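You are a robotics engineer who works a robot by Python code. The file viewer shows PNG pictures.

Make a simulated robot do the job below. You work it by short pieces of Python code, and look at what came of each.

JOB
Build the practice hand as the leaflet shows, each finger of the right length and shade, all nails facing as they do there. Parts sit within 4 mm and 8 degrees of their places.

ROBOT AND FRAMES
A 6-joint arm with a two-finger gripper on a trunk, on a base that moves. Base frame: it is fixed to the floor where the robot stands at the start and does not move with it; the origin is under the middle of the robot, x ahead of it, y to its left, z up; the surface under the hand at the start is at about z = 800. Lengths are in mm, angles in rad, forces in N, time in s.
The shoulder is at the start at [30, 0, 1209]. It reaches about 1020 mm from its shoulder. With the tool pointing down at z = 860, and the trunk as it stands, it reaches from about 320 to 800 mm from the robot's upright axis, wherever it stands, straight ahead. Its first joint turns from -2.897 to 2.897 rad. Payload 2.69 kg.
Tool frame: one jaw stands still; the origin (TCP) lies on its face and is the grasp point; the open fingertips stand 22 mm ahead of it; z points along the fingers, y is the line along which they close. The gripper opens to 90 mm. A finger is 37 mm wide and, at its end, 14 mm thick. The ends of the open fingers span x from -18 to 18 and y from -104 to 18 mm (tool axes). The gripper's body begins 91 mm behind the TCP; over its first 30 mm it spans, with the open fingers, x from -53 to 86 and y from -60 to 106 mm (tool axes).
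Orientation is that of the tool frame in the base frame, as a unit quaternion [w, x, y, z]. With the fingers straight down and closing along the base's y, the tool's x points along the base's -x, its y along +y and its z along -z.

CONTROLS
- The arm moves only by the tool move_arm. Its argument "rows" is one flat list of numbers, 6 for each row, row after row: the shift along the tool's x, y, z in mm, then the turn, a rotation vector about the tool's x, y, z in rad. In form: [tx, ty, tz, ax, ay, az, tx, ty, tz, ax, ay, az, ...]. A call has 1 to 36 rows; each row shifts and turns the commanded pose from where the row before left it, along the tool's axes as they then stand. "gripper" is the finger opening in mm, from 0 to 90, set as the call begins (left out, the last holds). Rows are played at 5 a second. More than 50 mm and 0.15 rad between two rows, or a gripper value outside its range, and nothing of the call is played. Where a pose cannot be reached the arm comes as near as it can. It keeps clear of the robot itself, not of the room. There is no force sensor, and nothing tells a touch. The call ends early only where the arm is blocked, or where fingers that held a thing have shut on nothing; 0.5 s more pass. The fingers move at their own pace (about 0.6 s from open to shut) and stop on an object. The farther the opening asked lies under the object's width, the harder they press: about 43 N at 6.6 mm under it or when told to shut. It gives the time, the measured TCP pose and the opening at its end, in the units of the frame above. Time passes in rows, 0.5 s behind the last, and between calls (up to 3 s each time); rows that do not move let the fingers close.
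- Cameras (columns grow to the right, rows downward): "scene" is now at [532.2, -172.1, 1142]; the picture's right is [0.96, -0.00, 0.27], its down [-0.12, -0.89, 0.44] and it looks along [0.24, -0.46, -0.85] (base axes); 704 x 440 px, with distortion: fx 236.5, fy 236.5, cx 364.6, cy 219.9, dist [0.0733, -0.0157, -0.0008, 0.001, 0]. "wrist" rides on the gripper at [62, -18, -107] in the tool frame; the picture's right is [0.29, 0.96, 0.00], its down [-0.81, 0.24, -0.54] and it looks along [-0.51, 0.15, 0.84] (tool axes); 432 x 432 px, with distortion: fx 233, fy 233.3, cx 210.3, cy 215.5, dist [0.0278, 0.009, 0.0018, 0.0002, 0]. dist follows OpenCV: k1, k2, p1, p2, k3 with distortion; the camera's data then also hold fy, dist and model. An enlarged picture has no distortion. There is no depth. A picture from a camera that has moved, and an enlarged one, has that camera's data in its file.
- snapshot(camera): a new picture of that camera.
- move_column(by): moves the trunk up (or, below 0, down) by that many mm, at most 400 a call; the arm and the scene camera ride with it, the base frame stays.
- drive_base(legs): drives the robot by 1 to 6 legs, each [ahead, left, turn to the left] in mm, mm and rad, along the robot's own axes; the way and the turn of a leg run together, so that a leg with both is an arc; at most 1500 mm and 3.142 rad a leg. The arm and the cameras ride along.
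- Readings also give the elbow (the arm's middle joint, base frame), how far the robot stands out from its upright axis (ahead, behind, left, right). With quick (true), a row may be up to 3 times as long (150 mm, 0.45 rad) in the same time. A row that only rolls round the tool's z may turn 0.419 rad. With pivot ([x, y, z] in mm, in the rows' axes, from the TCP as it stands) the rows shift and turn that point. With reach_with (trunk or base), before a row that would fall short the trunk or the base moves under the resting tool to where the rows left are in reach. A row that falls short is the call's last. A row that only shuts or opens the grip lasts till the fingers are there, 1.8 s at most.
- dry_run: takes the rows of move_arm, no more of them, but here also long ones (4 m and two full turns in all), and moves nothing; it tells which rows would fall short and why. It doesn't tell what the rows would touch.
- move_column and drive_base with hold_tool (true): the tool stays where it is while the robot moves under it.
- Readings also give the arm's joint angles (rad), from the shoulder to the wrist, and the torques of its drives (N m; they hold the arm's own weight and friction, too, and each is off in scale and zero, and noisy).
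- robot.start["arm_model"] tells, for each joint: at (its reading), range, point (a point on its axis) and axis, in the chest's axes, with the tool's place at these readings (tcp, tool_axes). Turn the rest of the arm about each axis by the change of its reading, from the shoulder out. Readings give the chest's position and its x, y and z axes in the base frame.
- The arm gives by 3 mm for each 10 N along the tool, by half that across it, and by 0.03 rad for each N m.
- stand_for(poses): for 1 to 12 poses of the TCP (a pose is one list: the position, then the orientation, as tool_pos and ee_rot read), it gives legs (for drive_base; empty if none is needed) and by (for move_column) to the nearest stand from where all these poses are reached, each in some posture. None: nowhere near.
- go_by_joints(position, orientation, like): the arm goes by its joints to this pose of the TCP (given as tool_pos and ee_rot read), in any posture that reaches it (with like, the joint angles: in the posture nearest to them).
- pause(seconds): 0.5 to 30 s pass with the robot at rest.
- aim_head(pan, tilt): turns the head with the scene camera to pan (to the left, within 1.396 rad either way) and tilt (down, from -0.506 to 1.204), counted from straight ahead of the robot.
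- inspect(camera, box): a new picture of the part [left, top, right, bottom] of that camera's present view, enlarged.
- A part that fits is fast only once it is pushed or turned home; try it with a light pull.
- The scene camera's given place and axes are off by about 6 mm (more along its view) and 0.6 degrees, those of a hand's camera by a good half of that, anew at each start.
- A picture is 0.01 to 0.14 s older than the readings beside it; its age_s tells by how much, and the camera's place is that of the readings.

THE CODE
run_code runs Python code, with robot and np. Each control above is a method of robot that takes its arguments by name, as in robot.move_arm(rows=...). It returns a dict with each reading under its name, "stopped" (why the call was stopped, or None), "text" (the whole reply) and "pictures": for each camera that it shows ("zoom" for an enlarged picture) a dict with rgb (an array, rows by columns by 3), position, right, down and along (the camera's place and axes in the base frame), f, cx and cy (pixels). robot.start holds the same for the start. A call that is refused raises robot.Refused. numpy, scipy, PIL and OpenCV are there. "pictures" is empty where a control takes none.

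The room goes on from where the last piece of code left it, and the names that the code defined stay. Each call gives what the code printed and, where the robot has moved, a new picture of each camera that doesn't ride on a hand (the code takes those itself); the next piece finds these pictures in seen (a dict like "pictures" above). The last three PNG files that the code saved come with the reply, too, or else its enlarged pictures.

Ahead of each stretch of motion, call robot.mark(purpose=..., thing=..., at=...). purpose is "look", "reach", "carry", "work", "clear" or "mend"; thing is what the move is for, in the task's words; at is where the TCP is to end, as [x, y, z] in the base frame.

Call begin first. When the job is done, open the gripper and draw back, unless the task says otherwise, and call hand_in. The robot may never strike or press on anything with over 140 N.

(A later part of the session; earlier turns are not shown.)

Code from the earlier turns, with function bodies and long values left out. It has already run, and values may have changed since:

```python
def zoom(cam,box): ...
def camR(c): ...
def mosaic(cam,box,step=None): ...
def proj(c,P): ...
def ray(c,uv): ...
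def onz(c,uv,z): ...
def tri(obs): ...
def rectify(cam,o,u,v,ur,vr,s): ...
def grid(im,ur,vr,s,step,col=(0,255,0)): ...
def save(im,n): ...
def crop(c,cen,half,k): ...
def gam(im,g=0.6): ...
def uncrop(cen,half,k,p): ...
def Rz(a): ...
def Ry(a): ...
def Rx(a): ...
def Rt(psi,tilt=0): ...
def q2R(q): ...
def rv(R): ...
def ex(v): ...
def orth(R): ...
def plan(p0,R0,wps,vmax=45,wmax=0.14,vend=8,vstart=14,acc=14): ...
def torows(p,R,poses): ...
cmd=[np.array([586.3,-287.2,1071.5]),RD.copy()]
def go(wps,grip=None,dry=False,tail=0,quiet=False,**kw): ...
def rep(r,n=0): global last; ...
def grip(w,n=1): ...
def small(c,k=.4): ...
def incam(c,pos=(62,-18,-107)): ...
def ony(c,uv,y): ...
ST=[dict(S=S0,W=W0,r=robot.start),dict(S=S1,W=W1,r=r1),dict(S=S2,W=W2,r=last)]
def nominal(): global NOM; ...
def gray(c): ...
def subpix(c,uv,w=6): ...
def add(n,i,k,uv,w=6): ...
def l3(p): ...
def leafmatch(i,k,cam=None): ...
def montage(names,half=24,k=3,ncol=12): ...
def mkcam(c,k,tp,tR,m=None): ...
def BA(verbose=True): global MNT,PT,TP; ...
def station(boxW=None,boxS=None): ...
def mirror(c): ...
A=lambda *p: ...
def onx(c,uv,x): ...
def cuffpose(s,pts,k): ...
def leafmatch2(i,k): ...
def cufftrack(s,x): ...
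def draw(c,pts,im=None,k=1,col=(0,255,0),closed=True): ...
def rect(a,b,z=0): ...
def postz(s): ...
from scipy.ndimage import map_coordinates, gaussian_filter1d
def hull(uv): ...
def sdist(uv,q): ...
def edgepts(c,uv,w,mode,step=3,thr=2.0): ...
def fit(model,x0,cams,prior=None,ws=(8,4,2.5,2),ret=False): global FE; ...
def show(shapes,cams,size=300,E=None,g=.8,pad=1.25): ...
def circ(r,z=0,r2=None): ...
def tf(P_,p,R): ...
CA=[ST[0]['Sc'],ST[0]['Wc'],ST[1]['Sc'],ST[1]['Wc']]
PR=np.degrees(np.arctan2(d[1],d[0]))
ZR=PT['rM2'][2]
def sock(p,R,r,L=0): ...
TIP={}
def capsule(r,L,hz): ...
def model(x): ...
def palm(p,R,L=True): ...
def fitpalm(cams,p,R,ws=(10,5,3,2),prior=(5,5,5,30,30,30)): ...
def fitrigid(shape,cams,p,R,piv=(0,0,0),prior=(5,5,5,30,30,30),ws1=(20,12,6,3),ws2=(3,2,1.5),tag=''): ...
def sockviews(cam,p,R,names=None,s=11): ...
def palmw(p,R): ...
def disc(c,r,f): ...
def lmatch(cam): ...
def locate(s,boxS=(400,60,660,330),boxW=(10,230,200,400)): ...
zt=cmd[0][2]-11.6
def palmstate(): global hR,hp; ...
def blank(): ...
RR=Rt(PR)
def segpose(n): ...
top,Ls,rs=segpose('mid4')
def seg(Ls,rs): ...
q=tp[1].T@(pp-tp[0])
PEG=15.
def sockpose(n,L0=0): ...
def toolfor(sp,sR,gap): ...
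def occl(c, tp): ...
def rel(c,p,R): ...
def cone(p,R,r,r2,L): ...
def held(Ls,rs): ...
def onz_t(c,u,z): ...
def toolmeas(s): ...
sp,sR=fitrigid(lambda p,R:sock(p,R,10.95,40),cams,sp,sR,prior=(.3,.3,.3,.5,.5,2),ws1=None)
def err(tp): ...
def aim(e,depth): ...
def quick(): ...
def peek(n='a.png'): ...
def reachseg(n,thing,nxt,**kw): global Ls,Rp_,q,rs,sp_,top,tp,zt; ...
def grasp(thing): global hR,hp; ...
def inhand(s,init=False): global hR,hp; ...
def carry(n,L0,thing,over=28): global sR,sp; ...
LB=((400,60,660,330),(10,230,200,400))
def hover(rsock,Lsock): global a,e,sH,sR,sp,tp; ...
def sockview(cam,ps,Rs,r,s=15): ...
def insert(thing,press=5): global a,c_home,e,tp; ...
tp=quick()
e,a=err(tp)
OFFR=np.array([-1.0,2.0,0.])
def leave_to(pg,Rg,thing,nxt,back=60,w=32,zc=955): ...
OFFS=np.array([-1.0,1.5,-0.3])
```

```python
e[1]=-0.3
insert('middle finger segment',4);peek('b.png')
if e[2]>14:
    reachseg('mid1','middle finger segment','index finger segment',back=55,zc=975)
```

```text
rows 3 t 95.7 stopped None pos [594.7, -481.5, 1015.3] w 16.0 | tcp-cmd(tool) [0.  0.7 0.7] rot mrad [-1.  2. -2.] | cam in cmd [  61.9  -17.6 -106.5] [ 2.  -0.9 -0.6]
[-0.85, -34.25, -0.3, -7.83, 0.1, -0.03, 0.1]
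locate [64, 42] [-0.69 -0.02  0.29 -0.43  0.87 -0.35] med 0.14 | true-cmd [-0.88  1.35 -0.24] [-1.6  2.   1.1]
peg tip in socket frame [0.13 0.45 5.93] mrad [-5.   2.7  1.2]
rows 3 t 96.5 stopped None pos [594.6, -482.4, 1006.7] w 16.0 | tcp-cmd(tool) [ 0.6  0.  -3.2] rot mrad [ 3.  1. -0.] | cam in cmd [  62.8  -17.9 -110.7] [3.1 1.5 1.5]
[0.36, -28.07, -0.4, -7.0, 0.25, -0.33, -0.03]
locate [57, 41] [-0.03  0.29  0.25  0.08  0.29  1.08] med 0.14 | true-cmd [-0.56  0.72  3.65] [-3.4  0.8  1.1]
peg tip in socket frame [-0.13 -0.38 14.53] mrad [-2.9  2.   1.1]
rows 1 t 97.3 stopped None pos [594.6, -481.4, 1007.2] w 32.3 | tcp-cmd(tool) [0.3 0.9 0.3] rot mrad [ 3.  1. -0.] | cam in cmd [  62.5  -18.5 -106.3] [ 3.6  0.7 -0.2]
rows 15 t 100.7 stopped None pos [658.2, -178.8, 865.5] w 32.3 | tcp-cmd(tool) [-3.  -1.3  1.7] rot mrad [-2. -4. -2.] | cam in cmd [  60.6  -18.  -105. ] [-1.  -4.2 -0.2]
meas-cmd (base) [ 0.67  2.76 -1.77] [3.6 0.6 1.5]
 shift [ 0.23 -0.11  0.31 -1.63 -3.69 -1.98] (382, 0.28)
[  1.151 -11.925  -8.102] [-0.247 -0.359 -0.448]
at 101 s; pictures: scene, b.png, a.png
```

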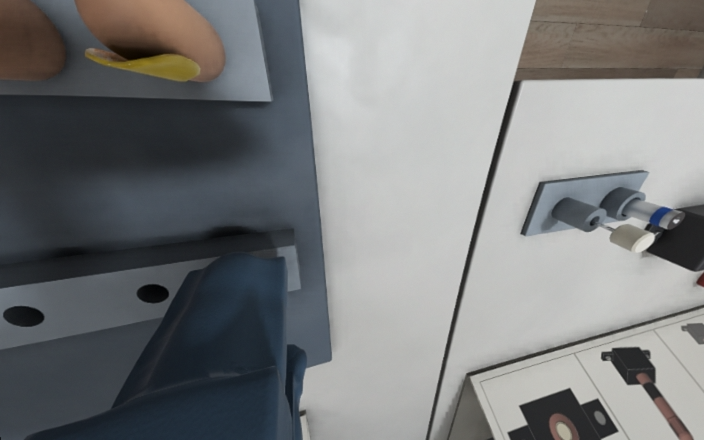

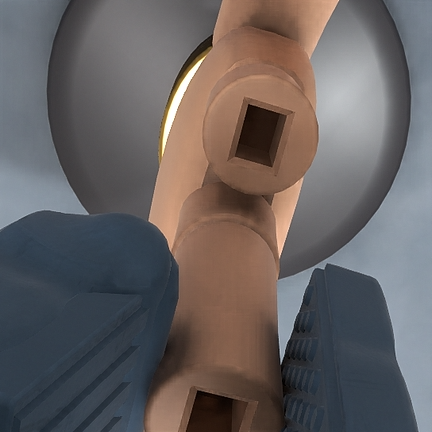

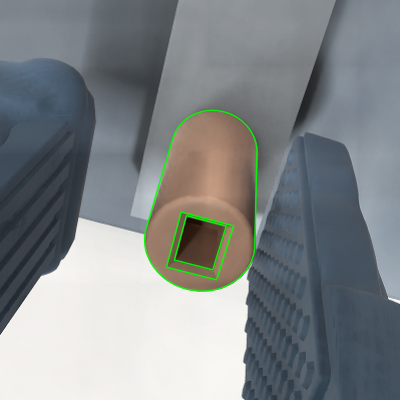

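```python
def carry(n,L0,thing,over=28,bl=24,pose=None):
    global sp,sR
    sp,sR=pose or sockpose(n,L0)
    ph,Rh=toolfor(sp,sR,PEG+7);ph=ph-OFFS-7.5*(Rh[:,2]+[0,0,1])
    robot.mark(purpose='carry',thing=thing,at=(ph+sR[:,2]*22).tolist())
    up=ph-sR[:,2]*over
    r=go([(np.r_[cmd[0][:2],up[2]],cmd[1],min(80,up[2]-cmd[0][2]-55)),(up,Rh,bl),(ph,Rh)],vstart=7);print(r['joint torques'])
q=q+[3,0,0]
grasp('index finger segment')
s=station([120,60,290,260])
hp,hR=fitrigid(seg(Ls,rs),[s['Wt']],A(-3,-rs,zt),np.eye(3),prior=(5,5,1,50,50,30),ws2=(4,3));inhand(s)
OFFS=np.array([-0.8,1.3,-0.4])
carry('index',0,'index finger segment',over=45)
hover(9.5,14)
```

```text
rows 1 t 101.5 stopped None pos [659.1, -184.1, 864.4] w 22.5 | tcp-cmd(tool) [-2.2 -0.4  1.9] rot mrad [-3. -3. -1.] | cam in cmd [  59.9  -18.7 -105.1] [-1.7 -4.1  0.5]
rows 0 t 102.1 stopped None pos [659.3, -183.7, 864.2] w 16.5 | tcp-cmd(tool) [-2.6 -0.5  2.1] rot mrad [-3. -3. -2.] | cam in cmd [  59.6  -18.9 -104.9] [-3.1 -4.4  0.4]
[-0.58, -31.12, 0.15, -5.85, 0.13, -0.1, 0.09]
meas-cmd (base) [ 0.7   2.87 -1.79] [3.8 2.5 1.3]
 shift [-0.13  0.18  0.25 22.41  1.86 -6.27] (346, 0.33)
 shift [ 0.05 -0.   -0.06 -0.09 -0.79 -1.68] (318, 0.25)
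in hand [-3.08  -8.668 -8.814] [22.317  1.087 -7.954] tip [-3.025 -9.9   46.376]
rows 16 t 105.7 stopped None pos [564.7, -491.3, 1014.5] w 16.5 | tcp-cmd(tool) [ 0.1  0.4 -1.2] rot mrad [-1.  3. -8.] | cam in cmd [  62.   -20.  -107.8] [ 1.1  3.  -5.4]
[-0.67, -32.15, -0.65, -7.69, 0.24, -0.13, 0.06]
meas-cmd (base) [0.62 0.21 0.87] [-1.5  3.1  6.8]
locate [71, 52] [-0.16  0.01  0.12  0.47  0.99  0.25] med 0.14 | true-cmd [0.45 0.22 0.99] [-1.1  4.1  7.1]
 shift [ 0.01  0.01  0.01 -0.95 -0.07  0.02] (322, 0.25)
in hand [-3.07  -8.661 -8.801] [21.371  1.017 -7.937] tip [-3.019 -9.841 46.389]
 shift [ 0.2  -0.24  0.02  0.03 -0.    0.39] (371, 0.35)
peg tip in socket frame [ 0.13 -1.15 -8.29] mrad [-2.   4.1 -7.4]
at 106 s; pictures: scene, a.png
```

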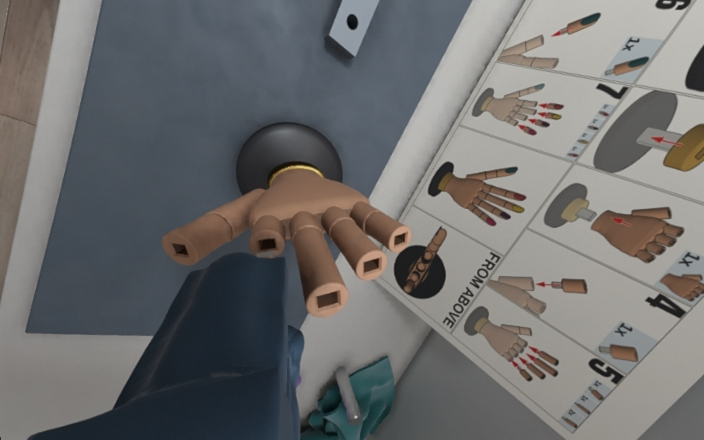

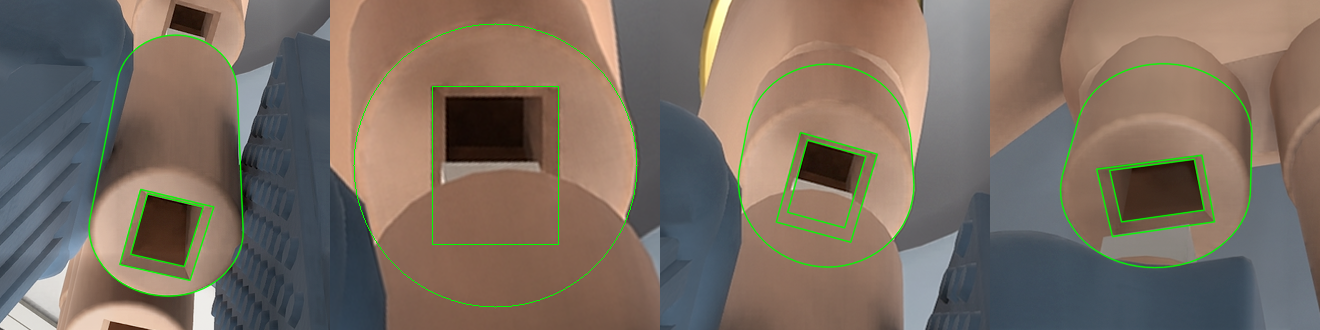

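```python
e[1]=-0.85
insert('index finger segment',4);e_idx=e.copy()
def tipshape(r,Lc,L,hz,r2):
    return np.vstack([circ(r-.8),circ(r-.23,-.23),circ(r,-.8),circ(r,-Lc)]+[circ(r2*np.cos(a)+1e-3,-(L-hz)-hz*np.sin(a)) for a in np.linspace(0,np.pi/2,10)])
ims=[];cams=CA+[ST[3]['Wc']]
def model(x): return [(tf(tipshape(*x),[*TIP[n][:2],ZR],RR),'sil',ci) for n,ci in(('red',[0,1,2,3,4]),('purple',[0,1,2,3]),('pink',[0,2,3]),('yellow',[0,2]))]
x,e_=fit(model,[8.9,22,40,12,8.3],cams,ws=(10,6,3,2));print(x,e_);TS_=x
x2,e_=fit(lambda y:[(tf(tipshape(y[0],x[1],y[1],x[3],x[4]*y[0]/x[0]),[*TIP['teal'][:2],ZR],RR),'sil',[0,2,3])],[10.4,x[2]],cams,ws=(10,6,3,2));print(x2,e_)
a=show(model(x)[:1],[cams[4],cams[0]],400,pad=1.5)
ur=(-20,20);vr=(0,50)
b=grid(gam(rectify(cams[4],[*TIP['red'][:2],ZR],RR[:,1],[0,0,1],ur,vr,8)),ur,vr,8,5)
c_=grid(gam(rectify(cams[1],np.r_[TIP['red'][:2],ZR]+RR[:,1]*8.5,RR[:,0],[0,0,1],ur,vr,8)),ur,vr,8,5)
save(np.hstack([a,b,c_]),'b.png')
```

```text
rows 4 t 106.9 stopped None pos [566.9, -488.6, 998.0] w 16.5 | tcp-cmd(tool) [-0.7  1.5  0.8] rot mrad [1. 4. 0.] | cam in cmd [  61.9  -16.9 -107.4] [1.  2.4 3. ]
[0.38, -32.93, -0.5, -7.67, 0.35, 0.05, -0.04]
locate [63, 48] [-0.05 -0.1   0.08  0.69  1.67 -0.17] med 0.22 | true-cmd [ 0.79  1.95 -0.15] [-0.9  5.1 -1.6]
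peg tip in socket frame [-0.57  1.21  7.73] mrad [-1.5  5.1  1.3]
rows 3 t 107.8 stopped None pos [567.2, -489.8, 991.1] w 16.5 | tcp-cmd(tool) [ 0.1  0.4 -4.9] rot mrad [ 2. -0.  0.] | cam in cmd [  61.8  -17.5 -112. ] [ 3.3 -0.9  3.5]
[-1.76, -24.19, -0.47, -5.34, 0.42, -0.43, -0.06]
locate [63, 48] [-0.31  0.14  0.08 -0.62  0.85 -0.1 ] med 0.14 | true-cmd [-0.02  1.03  5.03] [-3.1  0.1 -2. ]
peg tip in socket frame [-0.34  0.39 14.92] mrad [2.1 1.  1.2]
[ 8.948  9.611 43.993 20.284  8.56 ] (1491, 0.26)
[10.426 43.989] (337, 0.22)
at 108 s; pictures: scene, a.png, b.png
```

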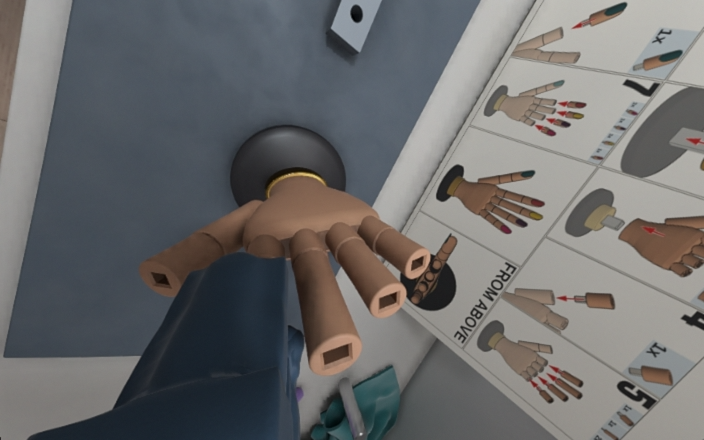

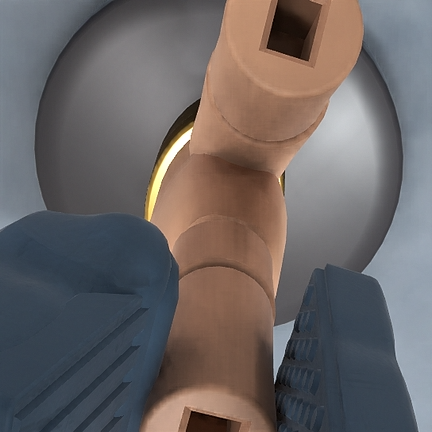

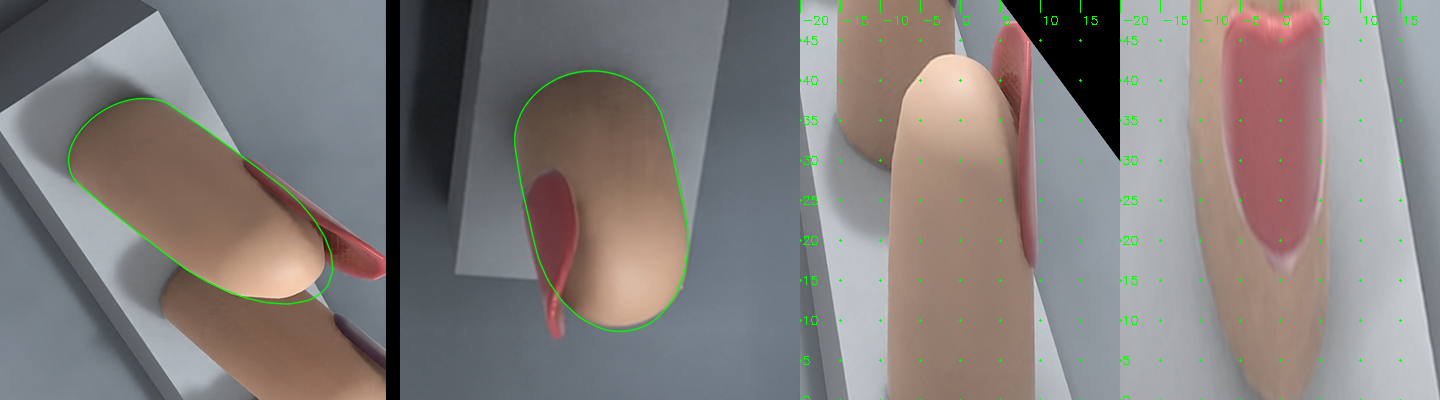

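```python
HZ=np.array([20,26,31,35,38,40,41.3]);PROF=np.array([1,.98,.92,.82,.66,.48,.25,42.])
def tippts(r,prof=None):
    prof=PROF if prof is None else prof
    return np.vstack([circ(r-.8),circ(r-.23,-.23),circ(r,-.8)]+[circ(r*k,-h) for k,h in zip(prof,HZ)]+[circ(.3,-prof[-1])])
def tipR(n): return Rt(PR) if n in('pink','yellow') else Rt(PR-180)
def reachtip(n,thing,**kw):
    global top,Ls,rs,zt,q,tp,sT,tR,tpos
    tR=tipR(n);Ls=0;rs=10.42 if n=='teal' else 8.93;zt=19.;top=np.r_[TIP[n][:2],ZR]
    leave_to(top+tR@[0,rs+4.5,-zt-3]-OFFR,tR,thing,n+' fingertip',**kw)
    sT=s=station([120,60,290,300],[130,130,440,400]);tp=s['tp'];cams=[s['Wc']]
    sh=lambda p,R:[(tf(tippts(rs),p,R),'sil')]
    tpos,R_=fitrigid(sh,cams,top,tR,prior=(5,5,.1,1,1,1),ws1=(30,20,12,6,3));q=tp[1].T@(tpos-tp[0]);print(q,1e3*rv(tp[1].T@R_))
    save(show(sh(tpos,R_),cams,500,pad=1.8),'a.png')
OFFR=np.array([-0.8,2.0,-0.5])
reachtip('teal','index finger segment',back=70,w=34,zc=985)
```

```text
rows 1 t 108.6 stopped None pos [566.2, -488.6, 990.1] w 34.7 | tcp-cmd(tool) [0.9 1.7 0. ] rot mrad [-0. -1.  0.] | cam in cmd [  62.2  -17.2 -107.9] [ 2.3 -0.4  3.6]
rows 23 t 113.6 stopped None pos [585.3, -206.1, 855.9] w 34.7 | tcp-cmd(tool) [ 0.5 -1.9 -0.4] rot mrad [-0. -3. -1.] | cam in cmd [  62.8  -22.4 -106.7] [ 1.4 -2.   1.2]
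meas-cmd (base) [-2.39  1.06  0.11] [-1.5  0.8  0.9]
 shift [-1.11  0.47 -0.29 -1.17 -0.72  0.  ] (101, 0.61)
[  1.526 -14.748  22.903] [-1.596  0.943  0.887]
at 114 s; pictures: scene, a.png
```

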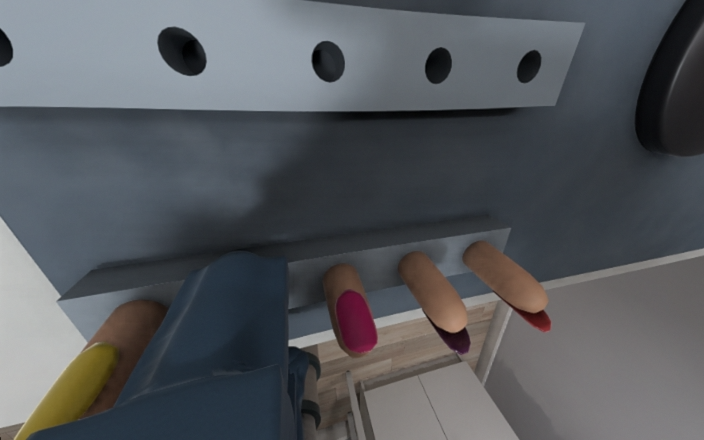

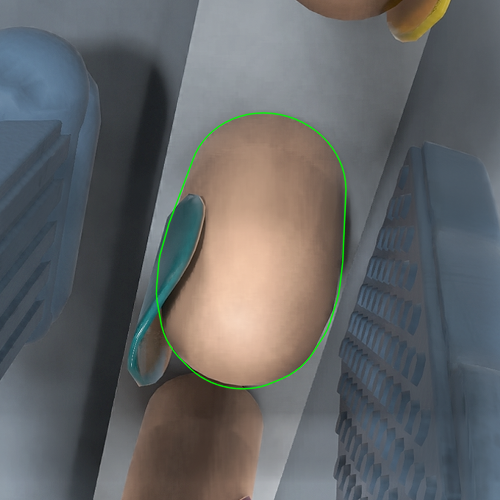

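```python
Sx=mkcam(mosaic('scene',[300,220,570,370]),'S',*tp)
def nonail(p,R,r):
    # keep edge points outside the nail's image (nail on local -y)
    N=tf(np.array([[x,-y,-z] for x,y in((-7.5,r*.55),(7.5,r*.55),(-7.5,r),(7.5,r),(0,r+1.2)) for z in(16,48)]),p,R)
    return lambda c,q:sdist(proj(c,N),q)>0
def tipm(r,prof=None,mode='any',ci=None): return lambda p,R:[(tf(tippts(r,prof),p,R),mode,ci,nonail(p,R,r))]
def model(x):
    out=[]
    for n,ci in(('teal',[0]),('pink',[1]),('purple',[1]),('red',[1])):
        out+=tipm(10.42 if n=='teal' else 8.93,x[3:],'any',ci)(np.r_[TIP[n][:2],ZR]+x[:3],tipR(n))
    return out
cams=[sT['Wc'],Sx]
x,e_=fit(model,np.r_[-1.1,.47,-.2,PROF],cams,prior=[2,2,2]+[.03]*7+[1],ws=(8,5,3,2,1.5));print(x,e_)
PROF=x[3:];tpos=top+x[:3];q=tp[1].T@(tpos-tp[0]);print(q)
m=model(x)
save(np.hstack([show(m[:1],cams[:1],400)]+[show(m[j:j+1],cams[1:],400) for j in(1,2)]),'a.png')
```

```text
[-0.745  0.041 -0.47   0.984  0.947  0.889  0.812  0.626  0.477  0.248
 42.   ] (290, 0.56)
[  1.187 -14.301  23.081]
at 114 s; pictures: a.png
```

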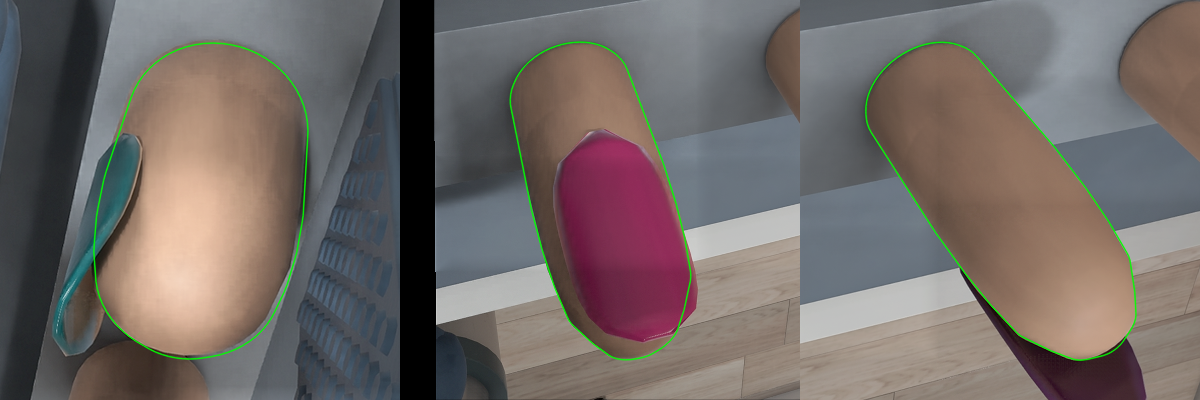

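```python
import inspect as _i
def edgepts(c,uv,w,mode,step=3,thr=1.5):
    h,e,L,n=hull(uv);cs_=np.r_[0,np.cumsum(L)];s=np.arange(step/2,cs_[-1],max(step,cs_[-1]/150));j=np.searchsorted(cs_,s)-1
    t=s-cs_[j];q=h[j]+e[j]*(t/L[j])[:,None];N=n[j]
    if len(h)<=8:
        ok=(t>2.5)&(L[j]-t>2.5);q,N=q[ok],N[ok]
    o=np.arange(-w-3,w+3.01,.5);G=q[:,None]+o[None,:,None]*N[:,None]
    H_,W_=c['rgb'].shape[:2]
    ok=(G[...,0].min(1)>2)&(G[...,0].max(1)<W_-3)&(G[...,1].min(1)>2)&(G[...,1].max(1)<H_-3);q,N,G=q[ok],N[ok],G[ok]
    if not len(q):return q
    x0,y0=G.reshape(-1,2).min(0).astype(int)-2;x1,y1=G.reshape(-1,2).max(0).astype(int)+3
    sub=c['rgb'][y0:y1,x0:x1].astype(np.float32);T=np.stack([-N[:,1],N[:,0]],1)
    I=np.mean([np.stack([map_coordinates(sub[...,k],[G[...,1]+d*T[:,None,1]-y0,G[...,0]+d*T[:,None,0]-x0],order=1,mode='nearest') for k in range(3)],-1) for d in(-1,0,1)],0)
    D=gaussian_filter1d(I,1.5,axis=1,order=1)*2
    sk=(I[...,0]-I[...,2])/(I[...,0]+I[...,2]+10)
    if mode=='any': g=np.linalg.norm(D,axis=2)/1.7
    elif mode=='dark': g=D.mean(2)
    elif mode=='skin': g=np.linalg.norm(D,axis=2)/1.7*(np.roll(sk,6,1)>0.1)*(np.roll(sk,-6,1)>0.1)
    elif mode=='sil': g=np.linalg.norm(D,axis=2)/1.7*(np.roll(sk,6,1)>0.1)*(np.roll(sk,-6,1)<0.07)
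    elif mode=='chr': g=(np.linalg.norm(D,axis=2)/1.7*.5+np.abs(D[...,0]-D[...,2]))*(np.roll(sk,6,1)>0.03)
    g=g[:,5:-5];o=o[5:-5];k=g[:,1:-1].argmax(1)+1;r_=np.arange(len(k));m=g[r_,k];a,b=g[r_,k-1],g[r_,k+1]
    ok=(m>thr)&(m>=a)&(m>=b);d=o[k]+0.25*(a-b)/np.minimum(a-2*m+b,-1e-6)
    out=(q+N*d[:,None])[ok]
    if 'keep' in c and len(out): out=out[c['keep'](out)]
    return out
PROF=np.array([24,.99,.97,0., 34,.86,.8,-.05, 40,.52,.46,-.08, 42,.15,.15,-.1])
def tippts(r,prof=None):
    prof=(PROF if prof is None else prof).reshape(-1,4)
    return np.vstack([circ(r-.8),circ(r-.23,-.23),circ(r,-.8)]+[circ(r*a,-h,r*b)+[0,r*o,0] for h,a,b,o in prof])
cams=[sT['Wc'],Sx]+CA+[ST[3]['Wc']]
def model(x):
    out=[]
    for n,ci,d in(('teal',[0],1),('pink',[1],1),('purple',[1],1),('red',[1],1),('red',[2,3,4,6],0),('purple',[2,3,4],0),('pink',[2,3,5],0),('yellow',[2,4],0),('teal',[4,5],0)):
        out+=tipm(x[3] if n=='teal' else x[4],x[5:],'chr',ci)(np.r_[TIP[n][:2],ZR]+x[:3]*d,tipR(n))
    return out
x,e_=fit(model,np.r_[-1.,.3,-.4,10.42,8.93,PROF],cams,prior=[2,2,2,.1,.1]+[1.5,.05,.05,.05]*4,ws=(10,6,4,3,2,1.5));print(x,e_)
PROF=x[5:];tpos=top+x[:3];q=tp[1].T@(tpos-tp[0]);print(q);RT=x[3:5]
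m=model(x)
save(np.hstack([show(m[:1],cams[:1],400)]+[show(m[2:3],cams[1:2],400),show(m[4:5],cams[6:],400)]),'a.png')
```

```text
[-0.765  0.047 -0.142 10.415  8.966 26.24   0.952  0.964 -0.005 34.825
  0.807  0.809  0.002 39.524  0.49   0.519 -0.001 40.904  0.145  0.15
 -0.099] (1632, 0.28)
[  1.187 -14.321  22.753]
at 114 s; pictures: a.png
```

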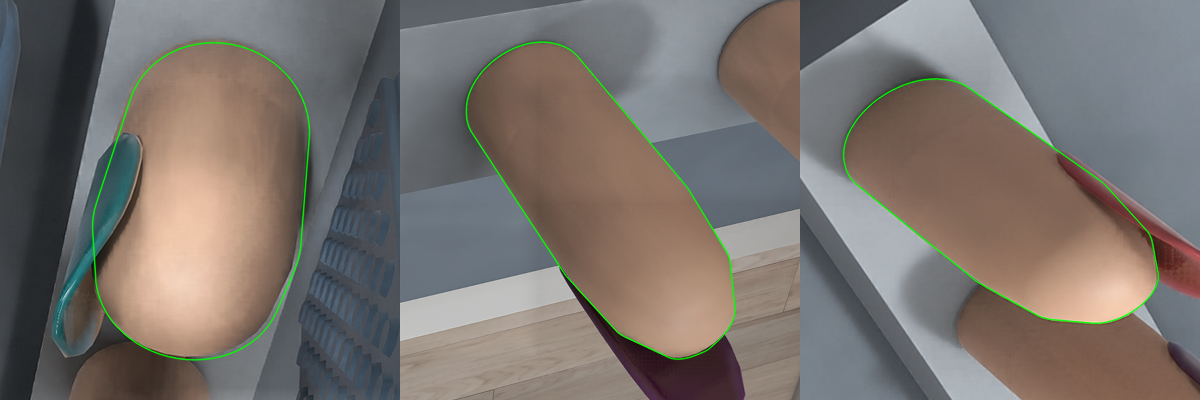

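```python
PROF=np.array([26.2,.958,.958,0, 34.8,.808,.808,0, 39.5,.5,.5,0, 40.9,.15,.15,0])
def heldtip(p,R):
    nn=nonail(p,R,rs)
    return [(tf(tippts(rs),p,R),'chr',None,lambda c,q:nn(c,q)&np.array([onz(c,u,p[2]-10)[1]>p[1]-0.72*rs for u in q]))]
def inhand(s,init=False,x0=0):
    global hp,hR
    if init:
        hp,hR=A(x0,-rs-.2,zt),ex([.01,0,0])
        hp,hR=fitrigid(heldtip,[s['Wt']],hp,hR,prior=(5,5,.01,50,50,1),ws1=None,ws2=(20,12,8))
    hp,hR=fitrigid(heldtip,[s['Wt']],hp,hR,prior=(5,5,.01,50,50,1),ws1=None,ws2=(6,4,3,2,1.5));print('in hand',hp,1e3*rv(hR),'tip',hp+hR@[0,0,PEG])
def occl(c,tp):
    uv=proj(c,tf(tf(np.vstack([tippts(rs+.8),rect(4.4,3.4,14)]),hp,hR),*tp));o=dict(c);o['keep']=lambda q:sdist(uv,q)>0;return o
def hover(rsock,Lsock):
    global sp,sR,tp,e,a,sH
    sH=s=station([110,30,290,290],[100,100,440,400]);tp=locate(s,*LB)
    inhand(s)
    cams=[occl(s['Wc'],tp),occl(s['Sc'],tp)]
    sp,sR=fitrigid(lambda p,R:sock(p,R,rsock,Lsock),cams,sp,sR,(0,0,Lsock),prior=(.2,.2,.03,40,40,30),ws1=(12,8,5),ws2=(5,4,3,2,1.5))
    e,a=err(tp)
    save(np.hstack([show(heldtip(hp,hR),[s['Wt']],330),sockview(cams[0],sp,sR,rsock),show(sock(sp,sR,rsock,Lsock),cams,330,pad=1.4)]),'a.png')
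grasp('teal fingertip')
s=station([120,60,290,300]);inhand(s,True);save(show(heldtip(hp,hR),[s['Wt']],400,pad=1.5),'b.png')
OFFS=np.array([-0.6,1.8,0.3]);LBv=LB;LBt=((380,60,680,380),(10,130,220,330));LB=LBt
if np.linalg.norm(rv(hR))<0.09:
    carry('thumb',26,'teal fingertip onto the thumb',over=40,bl=30)
    hover(10.35,26)
```

```text
rows 1 t 114.4 stopped None pos [582.8, -204.4, 851.9] w 25.3 | tcp-cmd(tool) [ 0.5 -1.1 -0.2] rot mrad [-0. -3. -1.] | cam in cmd [  62.7  -20.4 -107.3] [ 1.8 -1.1 -0.4]
rows 0 t 115.2 stopped None pos [583.0, -204.7, 852.4] w 18.0 | tcp-cmd(tool) [ 0.2 -0.8 -0.7] rot mrad [ 3. -0. -1.] | cam in cmd [  61.9  -19.7 -107.9] [ 3.2 -1.  -1.3]
[-0.15, -28.7, -0.24, -4.04, 0.24, 0.01, 0.04]
meas-cmd (base) [-1.09  0.2   0.65] [0.6 2.9 1.7]
 shift [ 1.11  0.25 -0.   25.42  1.23  0.04] (97, 0.32)
 shift [-0.   -0.01 -0.    0.29  0.14  0.01] (93, 0.25)
in hand [  1.111 -10.381  18.999] [35.715  1.372  0.065] tip [  1.131 -10.916  33.99 ]
rows 23 t 120.3 stopped None pos [506.9, -508.8, 980.0] w 17.8 | tcp-cmd(tool) [-0.2  0.8 -0.2] rot mrad [0. 7. 4.] | cam in cmd [  62.2  -16.8 -108.6] [2.7 1.7 5.7]
[-0.52, -31.15, -0.53, -6.2, 0.67, 0.52, 0.0]
meas-cmd (base) [3.44 2.67 1.81] [-0.3  4.9 -4.8]
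locate [105, 35] [-0.12  0.54 -0.14 -1.03  0.79 -1.16] med 0.12 | true-cmd [3.31 3.21 1.67] [-1.4  5.7 -5.9]
 shift [ 0.17  0.07 -0.   -2.29  1.46  0.01] (90, 0.31)
in hand [  1.276 -10.307  18.999] [33.429  2.836  0.106] tip [  1.319 -10.808  33.991]
 shift [-0.1   0.25 -0.01  1.88  1.32  7.75] (150, 0.39)
peg tip in socket frame [ 0.69 -0.41 -7.13] mrad [-1.   6.  -2.7]
at 120 s; pictures: scene, b.png, a.png
```

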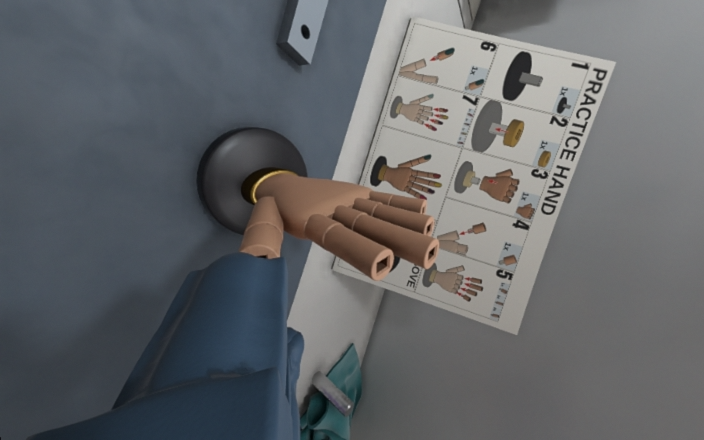

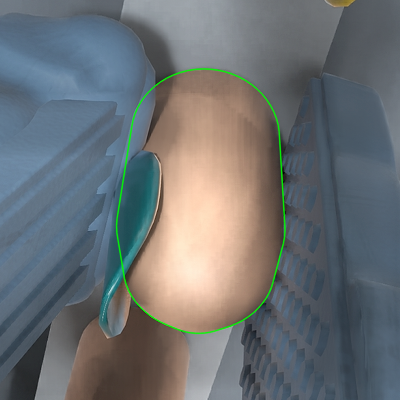

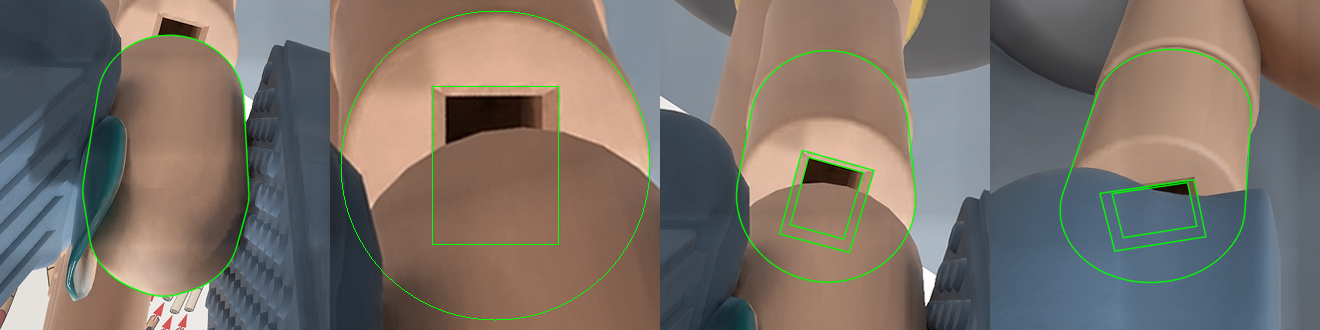

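```python
e[1]=-0.25
insert('teal fingertip',4)
```

```text
rows 4 t 121.4 stopped None pos [514.7, -506.7, 967.8] w 17.8 | tcp-cmd(tool) [1.1 0.2 0.8] rot mrad [-5. -1. -1.] | cam in cmd [  64.6  -19.2 -107. ] [-4.8 -3.7 -1. ]
[-0.09, -31.2, 0.06, -6.85, 0.57, 0.56, 0.06]
locate [106, 35] [ 0.06  1.08  0.43 -0.65  0.29 -1.03] med 0.1 | true-cmd [3.29 3.01 0.86] [ 2.6 -0.5  2.7]
peg tip in socket frame [ 0.24 -0.13  7.19] mrad [-7.7 -1.1 -8.6]
rows 3 t 122.4 stopped None pos [519.7, -505.2, 962.3] w 17.8 | tcp-cmd(tool) [ 0.1  0.3 -4.2] rot mrad [-5. -5. -3.] | cam in cmd [  62.3  -19.  -111. ] [-1.6 -3.8 -2.6]
[-2.8, -28.7, -0.23, -4.98, 0.58, 0.17, 0.07]
locate [105, 34] [ 0.04 -0.03 -0.15 -0.98  0.26 -2.  ] med 0.12 | true-cmd [2.12 0.94 4.63] [ 0.5 -3.3  2. ]
peg tip in socket frame [-0.65 -1.86 15.59] mrad [-4.9 -3.1 -9.7]
at 122 s; pictures: scene, a.png
```

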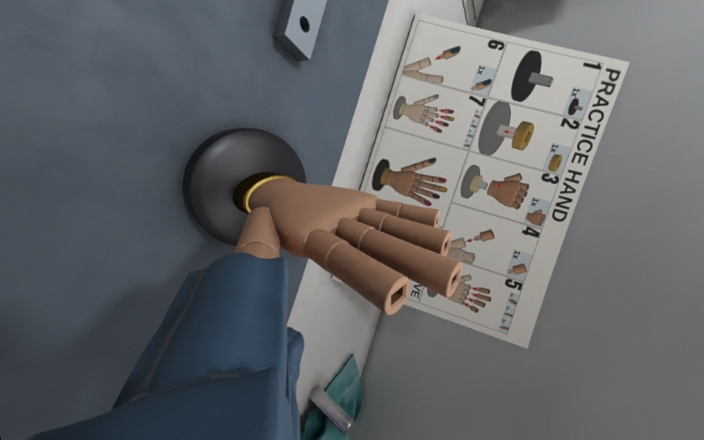

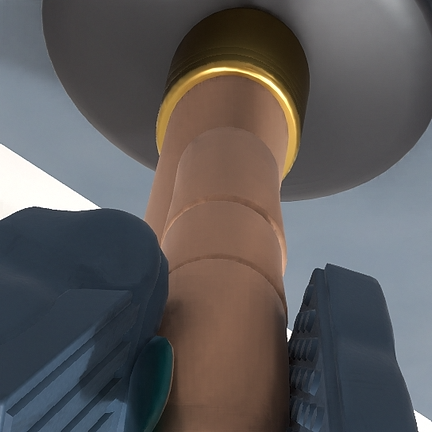

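```python
OFFR=np.array([-1.0,2.0,-0.3]);LB=LBv
reachtip('pink','teal fingertip',back=72,w=33,zc=985)
```

```text
rows 1 t 123.3 stopped None pos [518.5, -503.9, 962.3] w 33.1 | tcp-cmd(tool) [ 0.7  1.8 -0.6] rot mrad [-4. -2. -1.] | cam in cmd [  62.1  -18.7 -108. ] [-2.1 -4.5 -0.4]
rows 17 t 127.1 stopped None pos [551.2, -236.7, 853.6] w 33.1 | tcp-cmd(tool) [-3.2  0.4  1.7] rot mrad [-1. -6.  2.] | cam in cmd [  59.5  -16.7 -104.7] [ 0.5 -2.5  4.6]
meas-cmd (base) [-0.25  3.55 -1.61] [ 3.2 -0.7 -3.1]
 shift [-0.25  0.24 -0.43 -0.61 -1.07 -0.  ] (103, 0.31)
[  1.521 -12.746  21.111] [-0.564  2.19  -3.078]
at 127 s; pictures: scene, a.png
```

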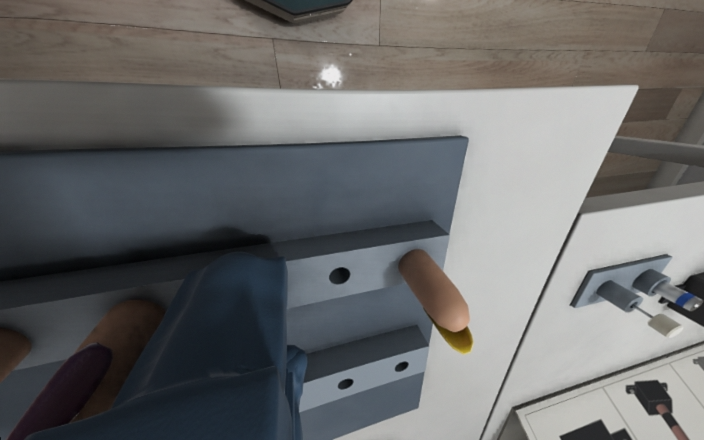

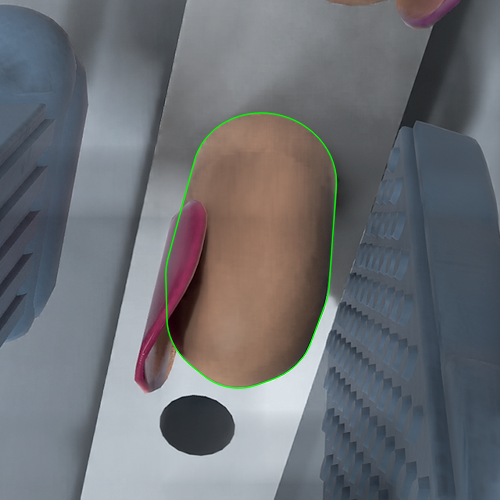

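```python
def hover(rsock,Lsock):
    global sp,sR,tp,e,a,sH
    sH=s=station([110,30,290,290],[100,100,440,400]);tp=locate(s,*LB)
    inhand(s)
    cams=[occl(s['Wc'],tp),occl(s['Sc'],tp)]
    sp,sR=fitrigid(lambda p,R:sock(p,R,rsock,Lsock),cams,sp,sR,(0,0,Lsock),prior=(.4,.4,.03,40,40,30),ws1=(16,10,5),ws2=(5,4,3,2,1.5))
    e,a=err(tp)
    save(np.hstack([show(heldtip(hp,hR),[s['Wt']],330),sockview(cams[0],sp,sR,rsock),show(sock(sp,sR,rsock,Lsock),cams,330,pad=1.4)]),'a.png')
q=q-[1.5,0,0]
grasp('pink fingertip')
s=station([120,60,290,300]);inhand(s,True,1.5)
OFFS=np.array([-0.5,1.3,-0.2])
if np.linalg.norm(rv(hR))<0.09:
    carry('little',26,'pink fingertip onto the little finger',over=42,bl=26)
    hover(8.85,26)
```

```text
rows 1 t 127.8 stopped None pos [554.0, -238.1, 853.6] w 21.6 | tcp-cmd(tool) [-2.4  1.  -0.4] rot mrad [-2. -4. -4.] | cam in cmd [  59.9  -17.2 -105.9] [-1.7 -4.4 -4.8]
rows 0 t 128.7 stopped None pos [554.3, -238.2, 853.2] w 14.9 | tcp-cmd(tool) [-2.4  0.7 -0. ] rot mrad [-3. -5. -4.] | cam in cmd [  59.7  -19.2 -105.1] [-3.3 -4.3 -3.9]
[1.04, -28.17, -0.57, -4.11, 0.17, 0.13, -0.03]
meas-cmd (base) [-0.01  2.94 -0.67] [5.3 2.4 4.4]
 shift [-0.15  0.54  0.   11.16 -0.53  0.  ] (94, 0.24)
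 shift [-0.    0.    0.    0.15 -0.24 -0.  ] (93, 0.2)
in hand [ 1.347 -8.587 19.   ] [21.31  -0.769 -0.004] tip [ 1.335 -8.907 33.997]
rows 17 t 132.7 stopped None pos [654.1, -462.6, 1024.7] w 14.9 | tcp-cmd(tool) [ 0.1  1.6 -0. ] rot mrad [ 1. -2. -2.] | cam in cmd [  61.6  -16.9 -106.6] [ 0.8 -3.2  1.8]
[-0.43, -36.31, -0.38, -9.04, -0.06, 0.23, 0.02]
meas-cmd (base) [-1.54  1.64 -0.02] [ 0.2 -2.   1. ]
locate [41, 32] [-0.38  0.39  0.08  0.29  1.77  0.65] med 0.12 | true-cmd [-1.92  2.03  0.06] [ 0.5 -0.2  1.7]
 shift [ 0.02  0.03  0.   -2.14 -0.89 -0.  ] (84, 0.25)
in hand [ 1.363 -8.555 19.   ] [19.166 -1.663 -0.015] tip [ 1.338 -8.843 33.998]
 shift [ 0.81  0.46 -0.01 -3.81 -9.43 -7.14] (187, 0.4)
peg tip in socket frame [ 0.26  0.97 -7.01] mrad [1.6 8.2 5.4]
at 133 s; pictures: scene, a.png
```

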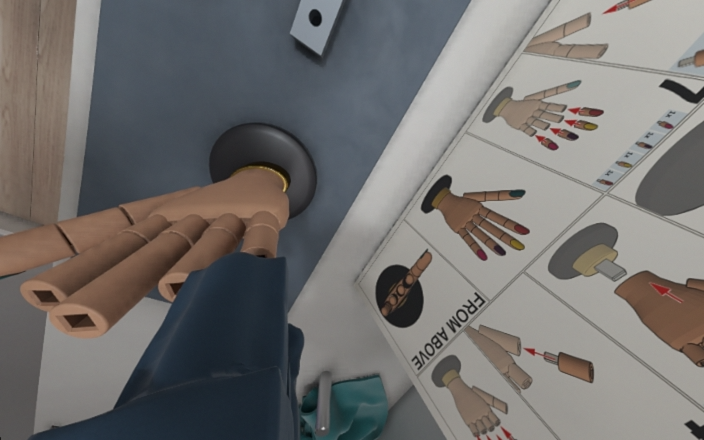

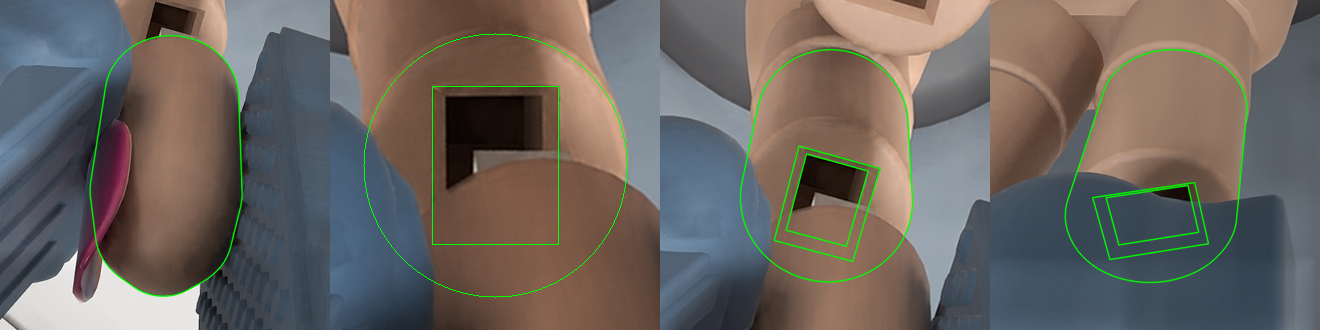

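```python
e[1]=1.1
insert('pink fingertip',4);peek('b.png')
if e[2]>14:
    OFFR=np.array([-1.3,1.3,0.2])
    reachtip('purple','pink fingertip',back=75,w=32,zc=1010)
```

```text
rows 4 t 133.9 stopped None pos [652.7, -465.0, 1011.7] w 14.9 | tcp-cmd(tool) [-0.   0.8 -0.4] rot mrad [-1. -3. -2.] | cam in cmd [  62.2  -19.6 -105.7] [ 0.6 -1.6 -0.3]
[-0.05, -36.85, -0.42, -8.04, 0.02, 0.19, 0.01]
locate [41, 31] [-0.06  0.5   0.14  0.03  1.05  0.36] med 0.11 | true-cmd [-1.33  0.59 -0.16] [ 1.2 -0.2  2.1]
peg tip in socket frame [-0.17 -1.67  6.69] mrad [1.  8.  4.9]
rows 3 t 134.7 stopped None pos [650.5, -464.4, 1003.4] w 14.9 | tcp-cmd(tool) [ 0.3  2.  -4.4] rot mrad [-1. -7. -2.] | cam in cmd [  62.6  -17.2 -110.3] [ 3.6 -5.5 -1.3]
[1.43, -29.89, -0.39, -6.57, -0.32, -0.04, -0.03]
locate [34, 29] [ 0.26 -0.4   0.27 -0.63  2.43 -0.14] med 0.16 | true-cmd [-0.64  1.01  4.31] [-0.5 -2.5  2.2]
peg tip in socket frame [-0.17 -1.53 14.64] mrad [3.3 6.3 5.2]
rows 1 t 135.4 stopped None pos [651.0, -465.4, 1002.4] w 31.5 | tcp-cmd(tool) [-0.1  0.8  0.6] rot mrad [ 1. -4. -2.] | cam in cmd [  62.2  -17.6 -106.6] [ 2.1 -2.3 -0.3]
rows 24 t 140.6 stopped None pos [569.3, -281.8, 854.5] w 31.5 | tcp-cmd(tool) [2.3 0.  0.3] rot mrad [ 2.  1. -1.] | cam in cmd [  63.2  -18.9 -106.4] [ 2.2  0.3 -0.7]
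meas-cmd (base) [ 0.03  1.59 -0.26] [1.5 2.1 1.4]
 shift [ 0.12  0.67 -0.36 -1.02 -0.84 -0.01] (106, 0.33)
[  0.114 -14.644  21.936] [-3.38  -1.881  1.407]
at 141 s; pictures: scene, b.png, a.png
```

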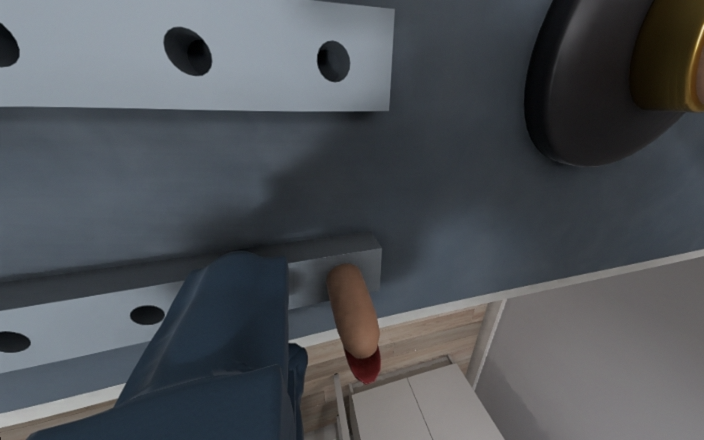

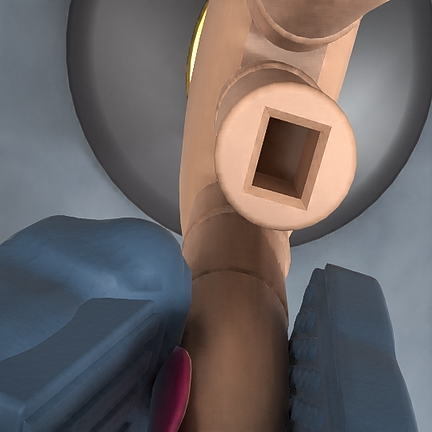

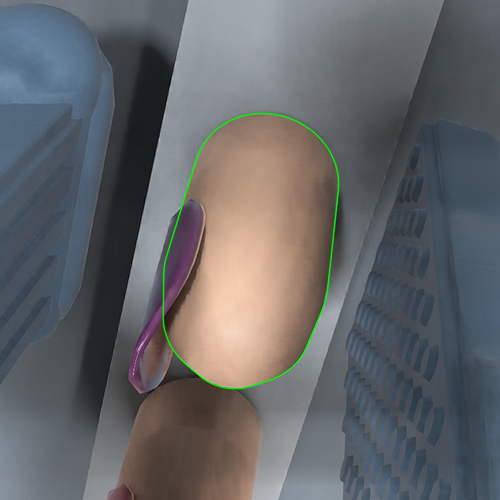

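```python
grasp('purple fingertip')
s=station([120,60,290,300]);inhand(s,True,0)
OFFS=np.array([-1.0,1.2,-0.2])
if np.linalg.norm(rv(hR))<0.09:
    carry('ring',40,'purple fingertip onto the ring finger',over=42,bl=24)
    hover(8.85,40)
```

```text
rows 1 t 141.6 stopped None pos [562.2, -281.8, 852.5] w 22.7 | tcp-cmd(tool) [ 0.6 -1.4 -0.6] rot mrad [ 3. -0. -1.] | cam in cmd [  62.3  -20.5 -105.7] [ 5.  -0.6 -2.1]
rows 0 t 142.5 stopped None pos [562.1, -281.0, 852.4] w 14.7 | tcp-cmd(tool) [ 1.4 -1.7 -0.5] rot mrad [-1.  2. -4.] | cam in cmd [  62.1  -21.  -107. ] [-0.9  1.4  1.3]
[0.13, -30.62, -0.41, -4.21, 0.11, -0.14, 0.0]
meas-cmd (base) [-1.31  1.1   0.19] [ 1.8 -1.8  1.5]
 shift [ 0.4   0.78 -0.   11.14  7.55 -0.01] (94, 0.45)
 shift [-0.   -0.01 -0.    0.81 -0.82 -0.  ] (91, 0.33)
in hand [ 0.394 -8.36  18.999] [21.953  6.732  0.007] tip [ 0.495 -8.69  33.996]
rows 24 t 147.7 stopped None pos [623.2, -472.7, 1042.4] w 14.7 | tcp-cmd(tool) [-0.6  1.5 -0.2] rot mrad [ 1. -1.  4.] | cam in cmd [  62.   -17.8 -106. ] [2.6 0.3 4.2]
[0.24, -34.8, -0.51, -8.38, 0.19, 0.01, 0.09]
meas-cmd (base) [-0.33  1.25 -0.4 ] [-2.2 -0.3 -3.5]
locate [61, 40] [-0.3   0.02  0.06  0.16  1.55  1.27] med 0.15 | true-cmd [-0.62  1.27 -0.34] [-2.   1.2 -2.2]
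 shift [-0.02  0.   -0.   -0.29 -0.74 -0.01] (80, 0.36)
in hand [ 0.372 -8.357 18.999] [21.665  5.993 -0.012] tip [ 0.461 -8.682 33.995]
 shift [ 0.97 -0.3  -0.   -2.49 -6.45  1.12] (219, 0.47)
peg tip in socket frame [-0.17  0.45 -6.86] mrad [3.6 7.5 1.2]
at 148 s; pictures: scene, a.png
```

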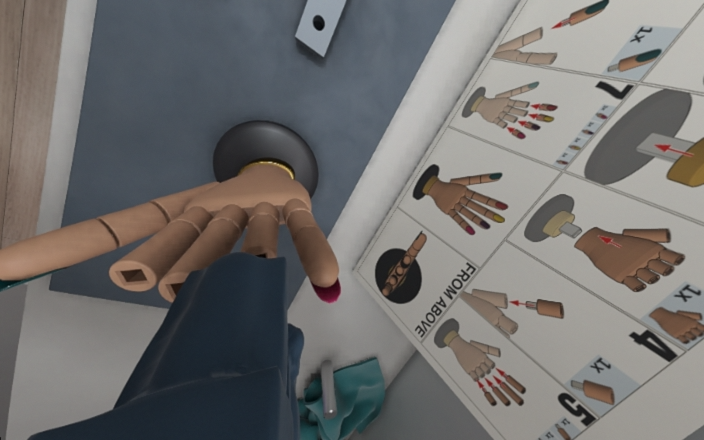

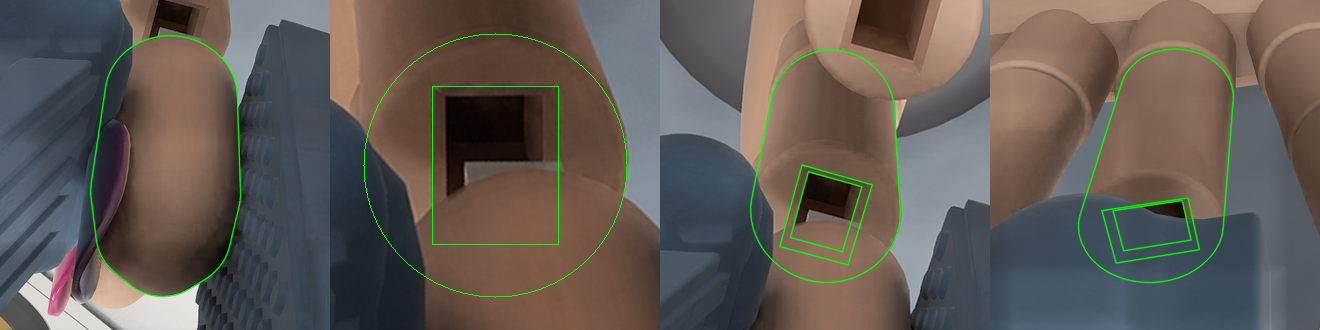

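```python
e[1]=0.4
insert('purple fingertip',4);peek('b.png')
if e[2]>14:
    OFFR=np.array([-0.3,2.6,-0.8])
    reachtip('yellow','purple fingertip',back=75,w=32,zc=1005)
```

```text
rows 4 t 148.9 stopped None pos [621.5, -474.6, 1028.4] w 14.7 | tcp-cmd(tool) [0.7 0.5 0.5] rot mrad [-1.  1.  4.] | cam in cmd [  62.5  -16.8 -105.3] [1.2 0.4 3.2]
[-0.15, -34.06, -0.97, -8.67, 0.12, -0.05, 0.06]
locate [63, 34] [ 0.26  0.12  0.3  -0.58  0.41  0.45] med 0.15 | true-cmd [-0.73  1.27 -0.7 ] [-1.5  1.3 -2.9]
peg tip in socket frame [0.09 0.1  6.87] mrad [3.1 7.4 1.8]
rows 3 t 149.9 stopped None pos [622.0, -474.1, 1019.2] w 14.7 | tcp-cmd(tool) [-0.4  0.9 -2.8] rot mrad [ 3. -1.  5.] | cam in cmd [  61.3  -16.6 -109.5] [ 3.3 -0.   3.2]
[0.18, -29.74, -0.7, -6.53, 0.15, -0.31, -0.06]
locate [58, 36] [-0.6  -0.29  0.14 -0.49  1.25 -0.02] med 0.13 | true-cmd [-0.67  1.04  2.75] [-4.1  0.7 -3.4]
peg tip in socket frame [ 0.28 -0.23 15.91] mrad [5.7 7.6 2.4]
rows 1 t 150.6 stopped None pos [621.5, -473.7, 1019.3] w 31.7 | tcp-cmd(tool) [-0.   1.4  1.1] rot mrad [1. 1. 5.] | cam in cmd [  61.5  -16.3 -105.7] [1.8 0.7 3. ]
rows 16 t 154.1 stopped None pos [566.8, -163.7, 854.8] w 31.7 | tcp-cmd(tool) [1.4 0.5 1. ] rot mrad [-6.  1. -2.] | cam in cmd [  62.4  -19.  -105.6] [-2.5  0.6 -0. ]
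meas-cmd (base) [-0.4  -0.63 -1.33] [-0.4  4.2  1.5]
 shift [-0.19  0.59  0.08 -0.37  0.05 -0.  ] (99, 0.24)
[ -3.723 -12.607  21.33 ] [ 3.656 -1.292  1.485]
at 154 s; pictures: scene, b.png, a.png
```

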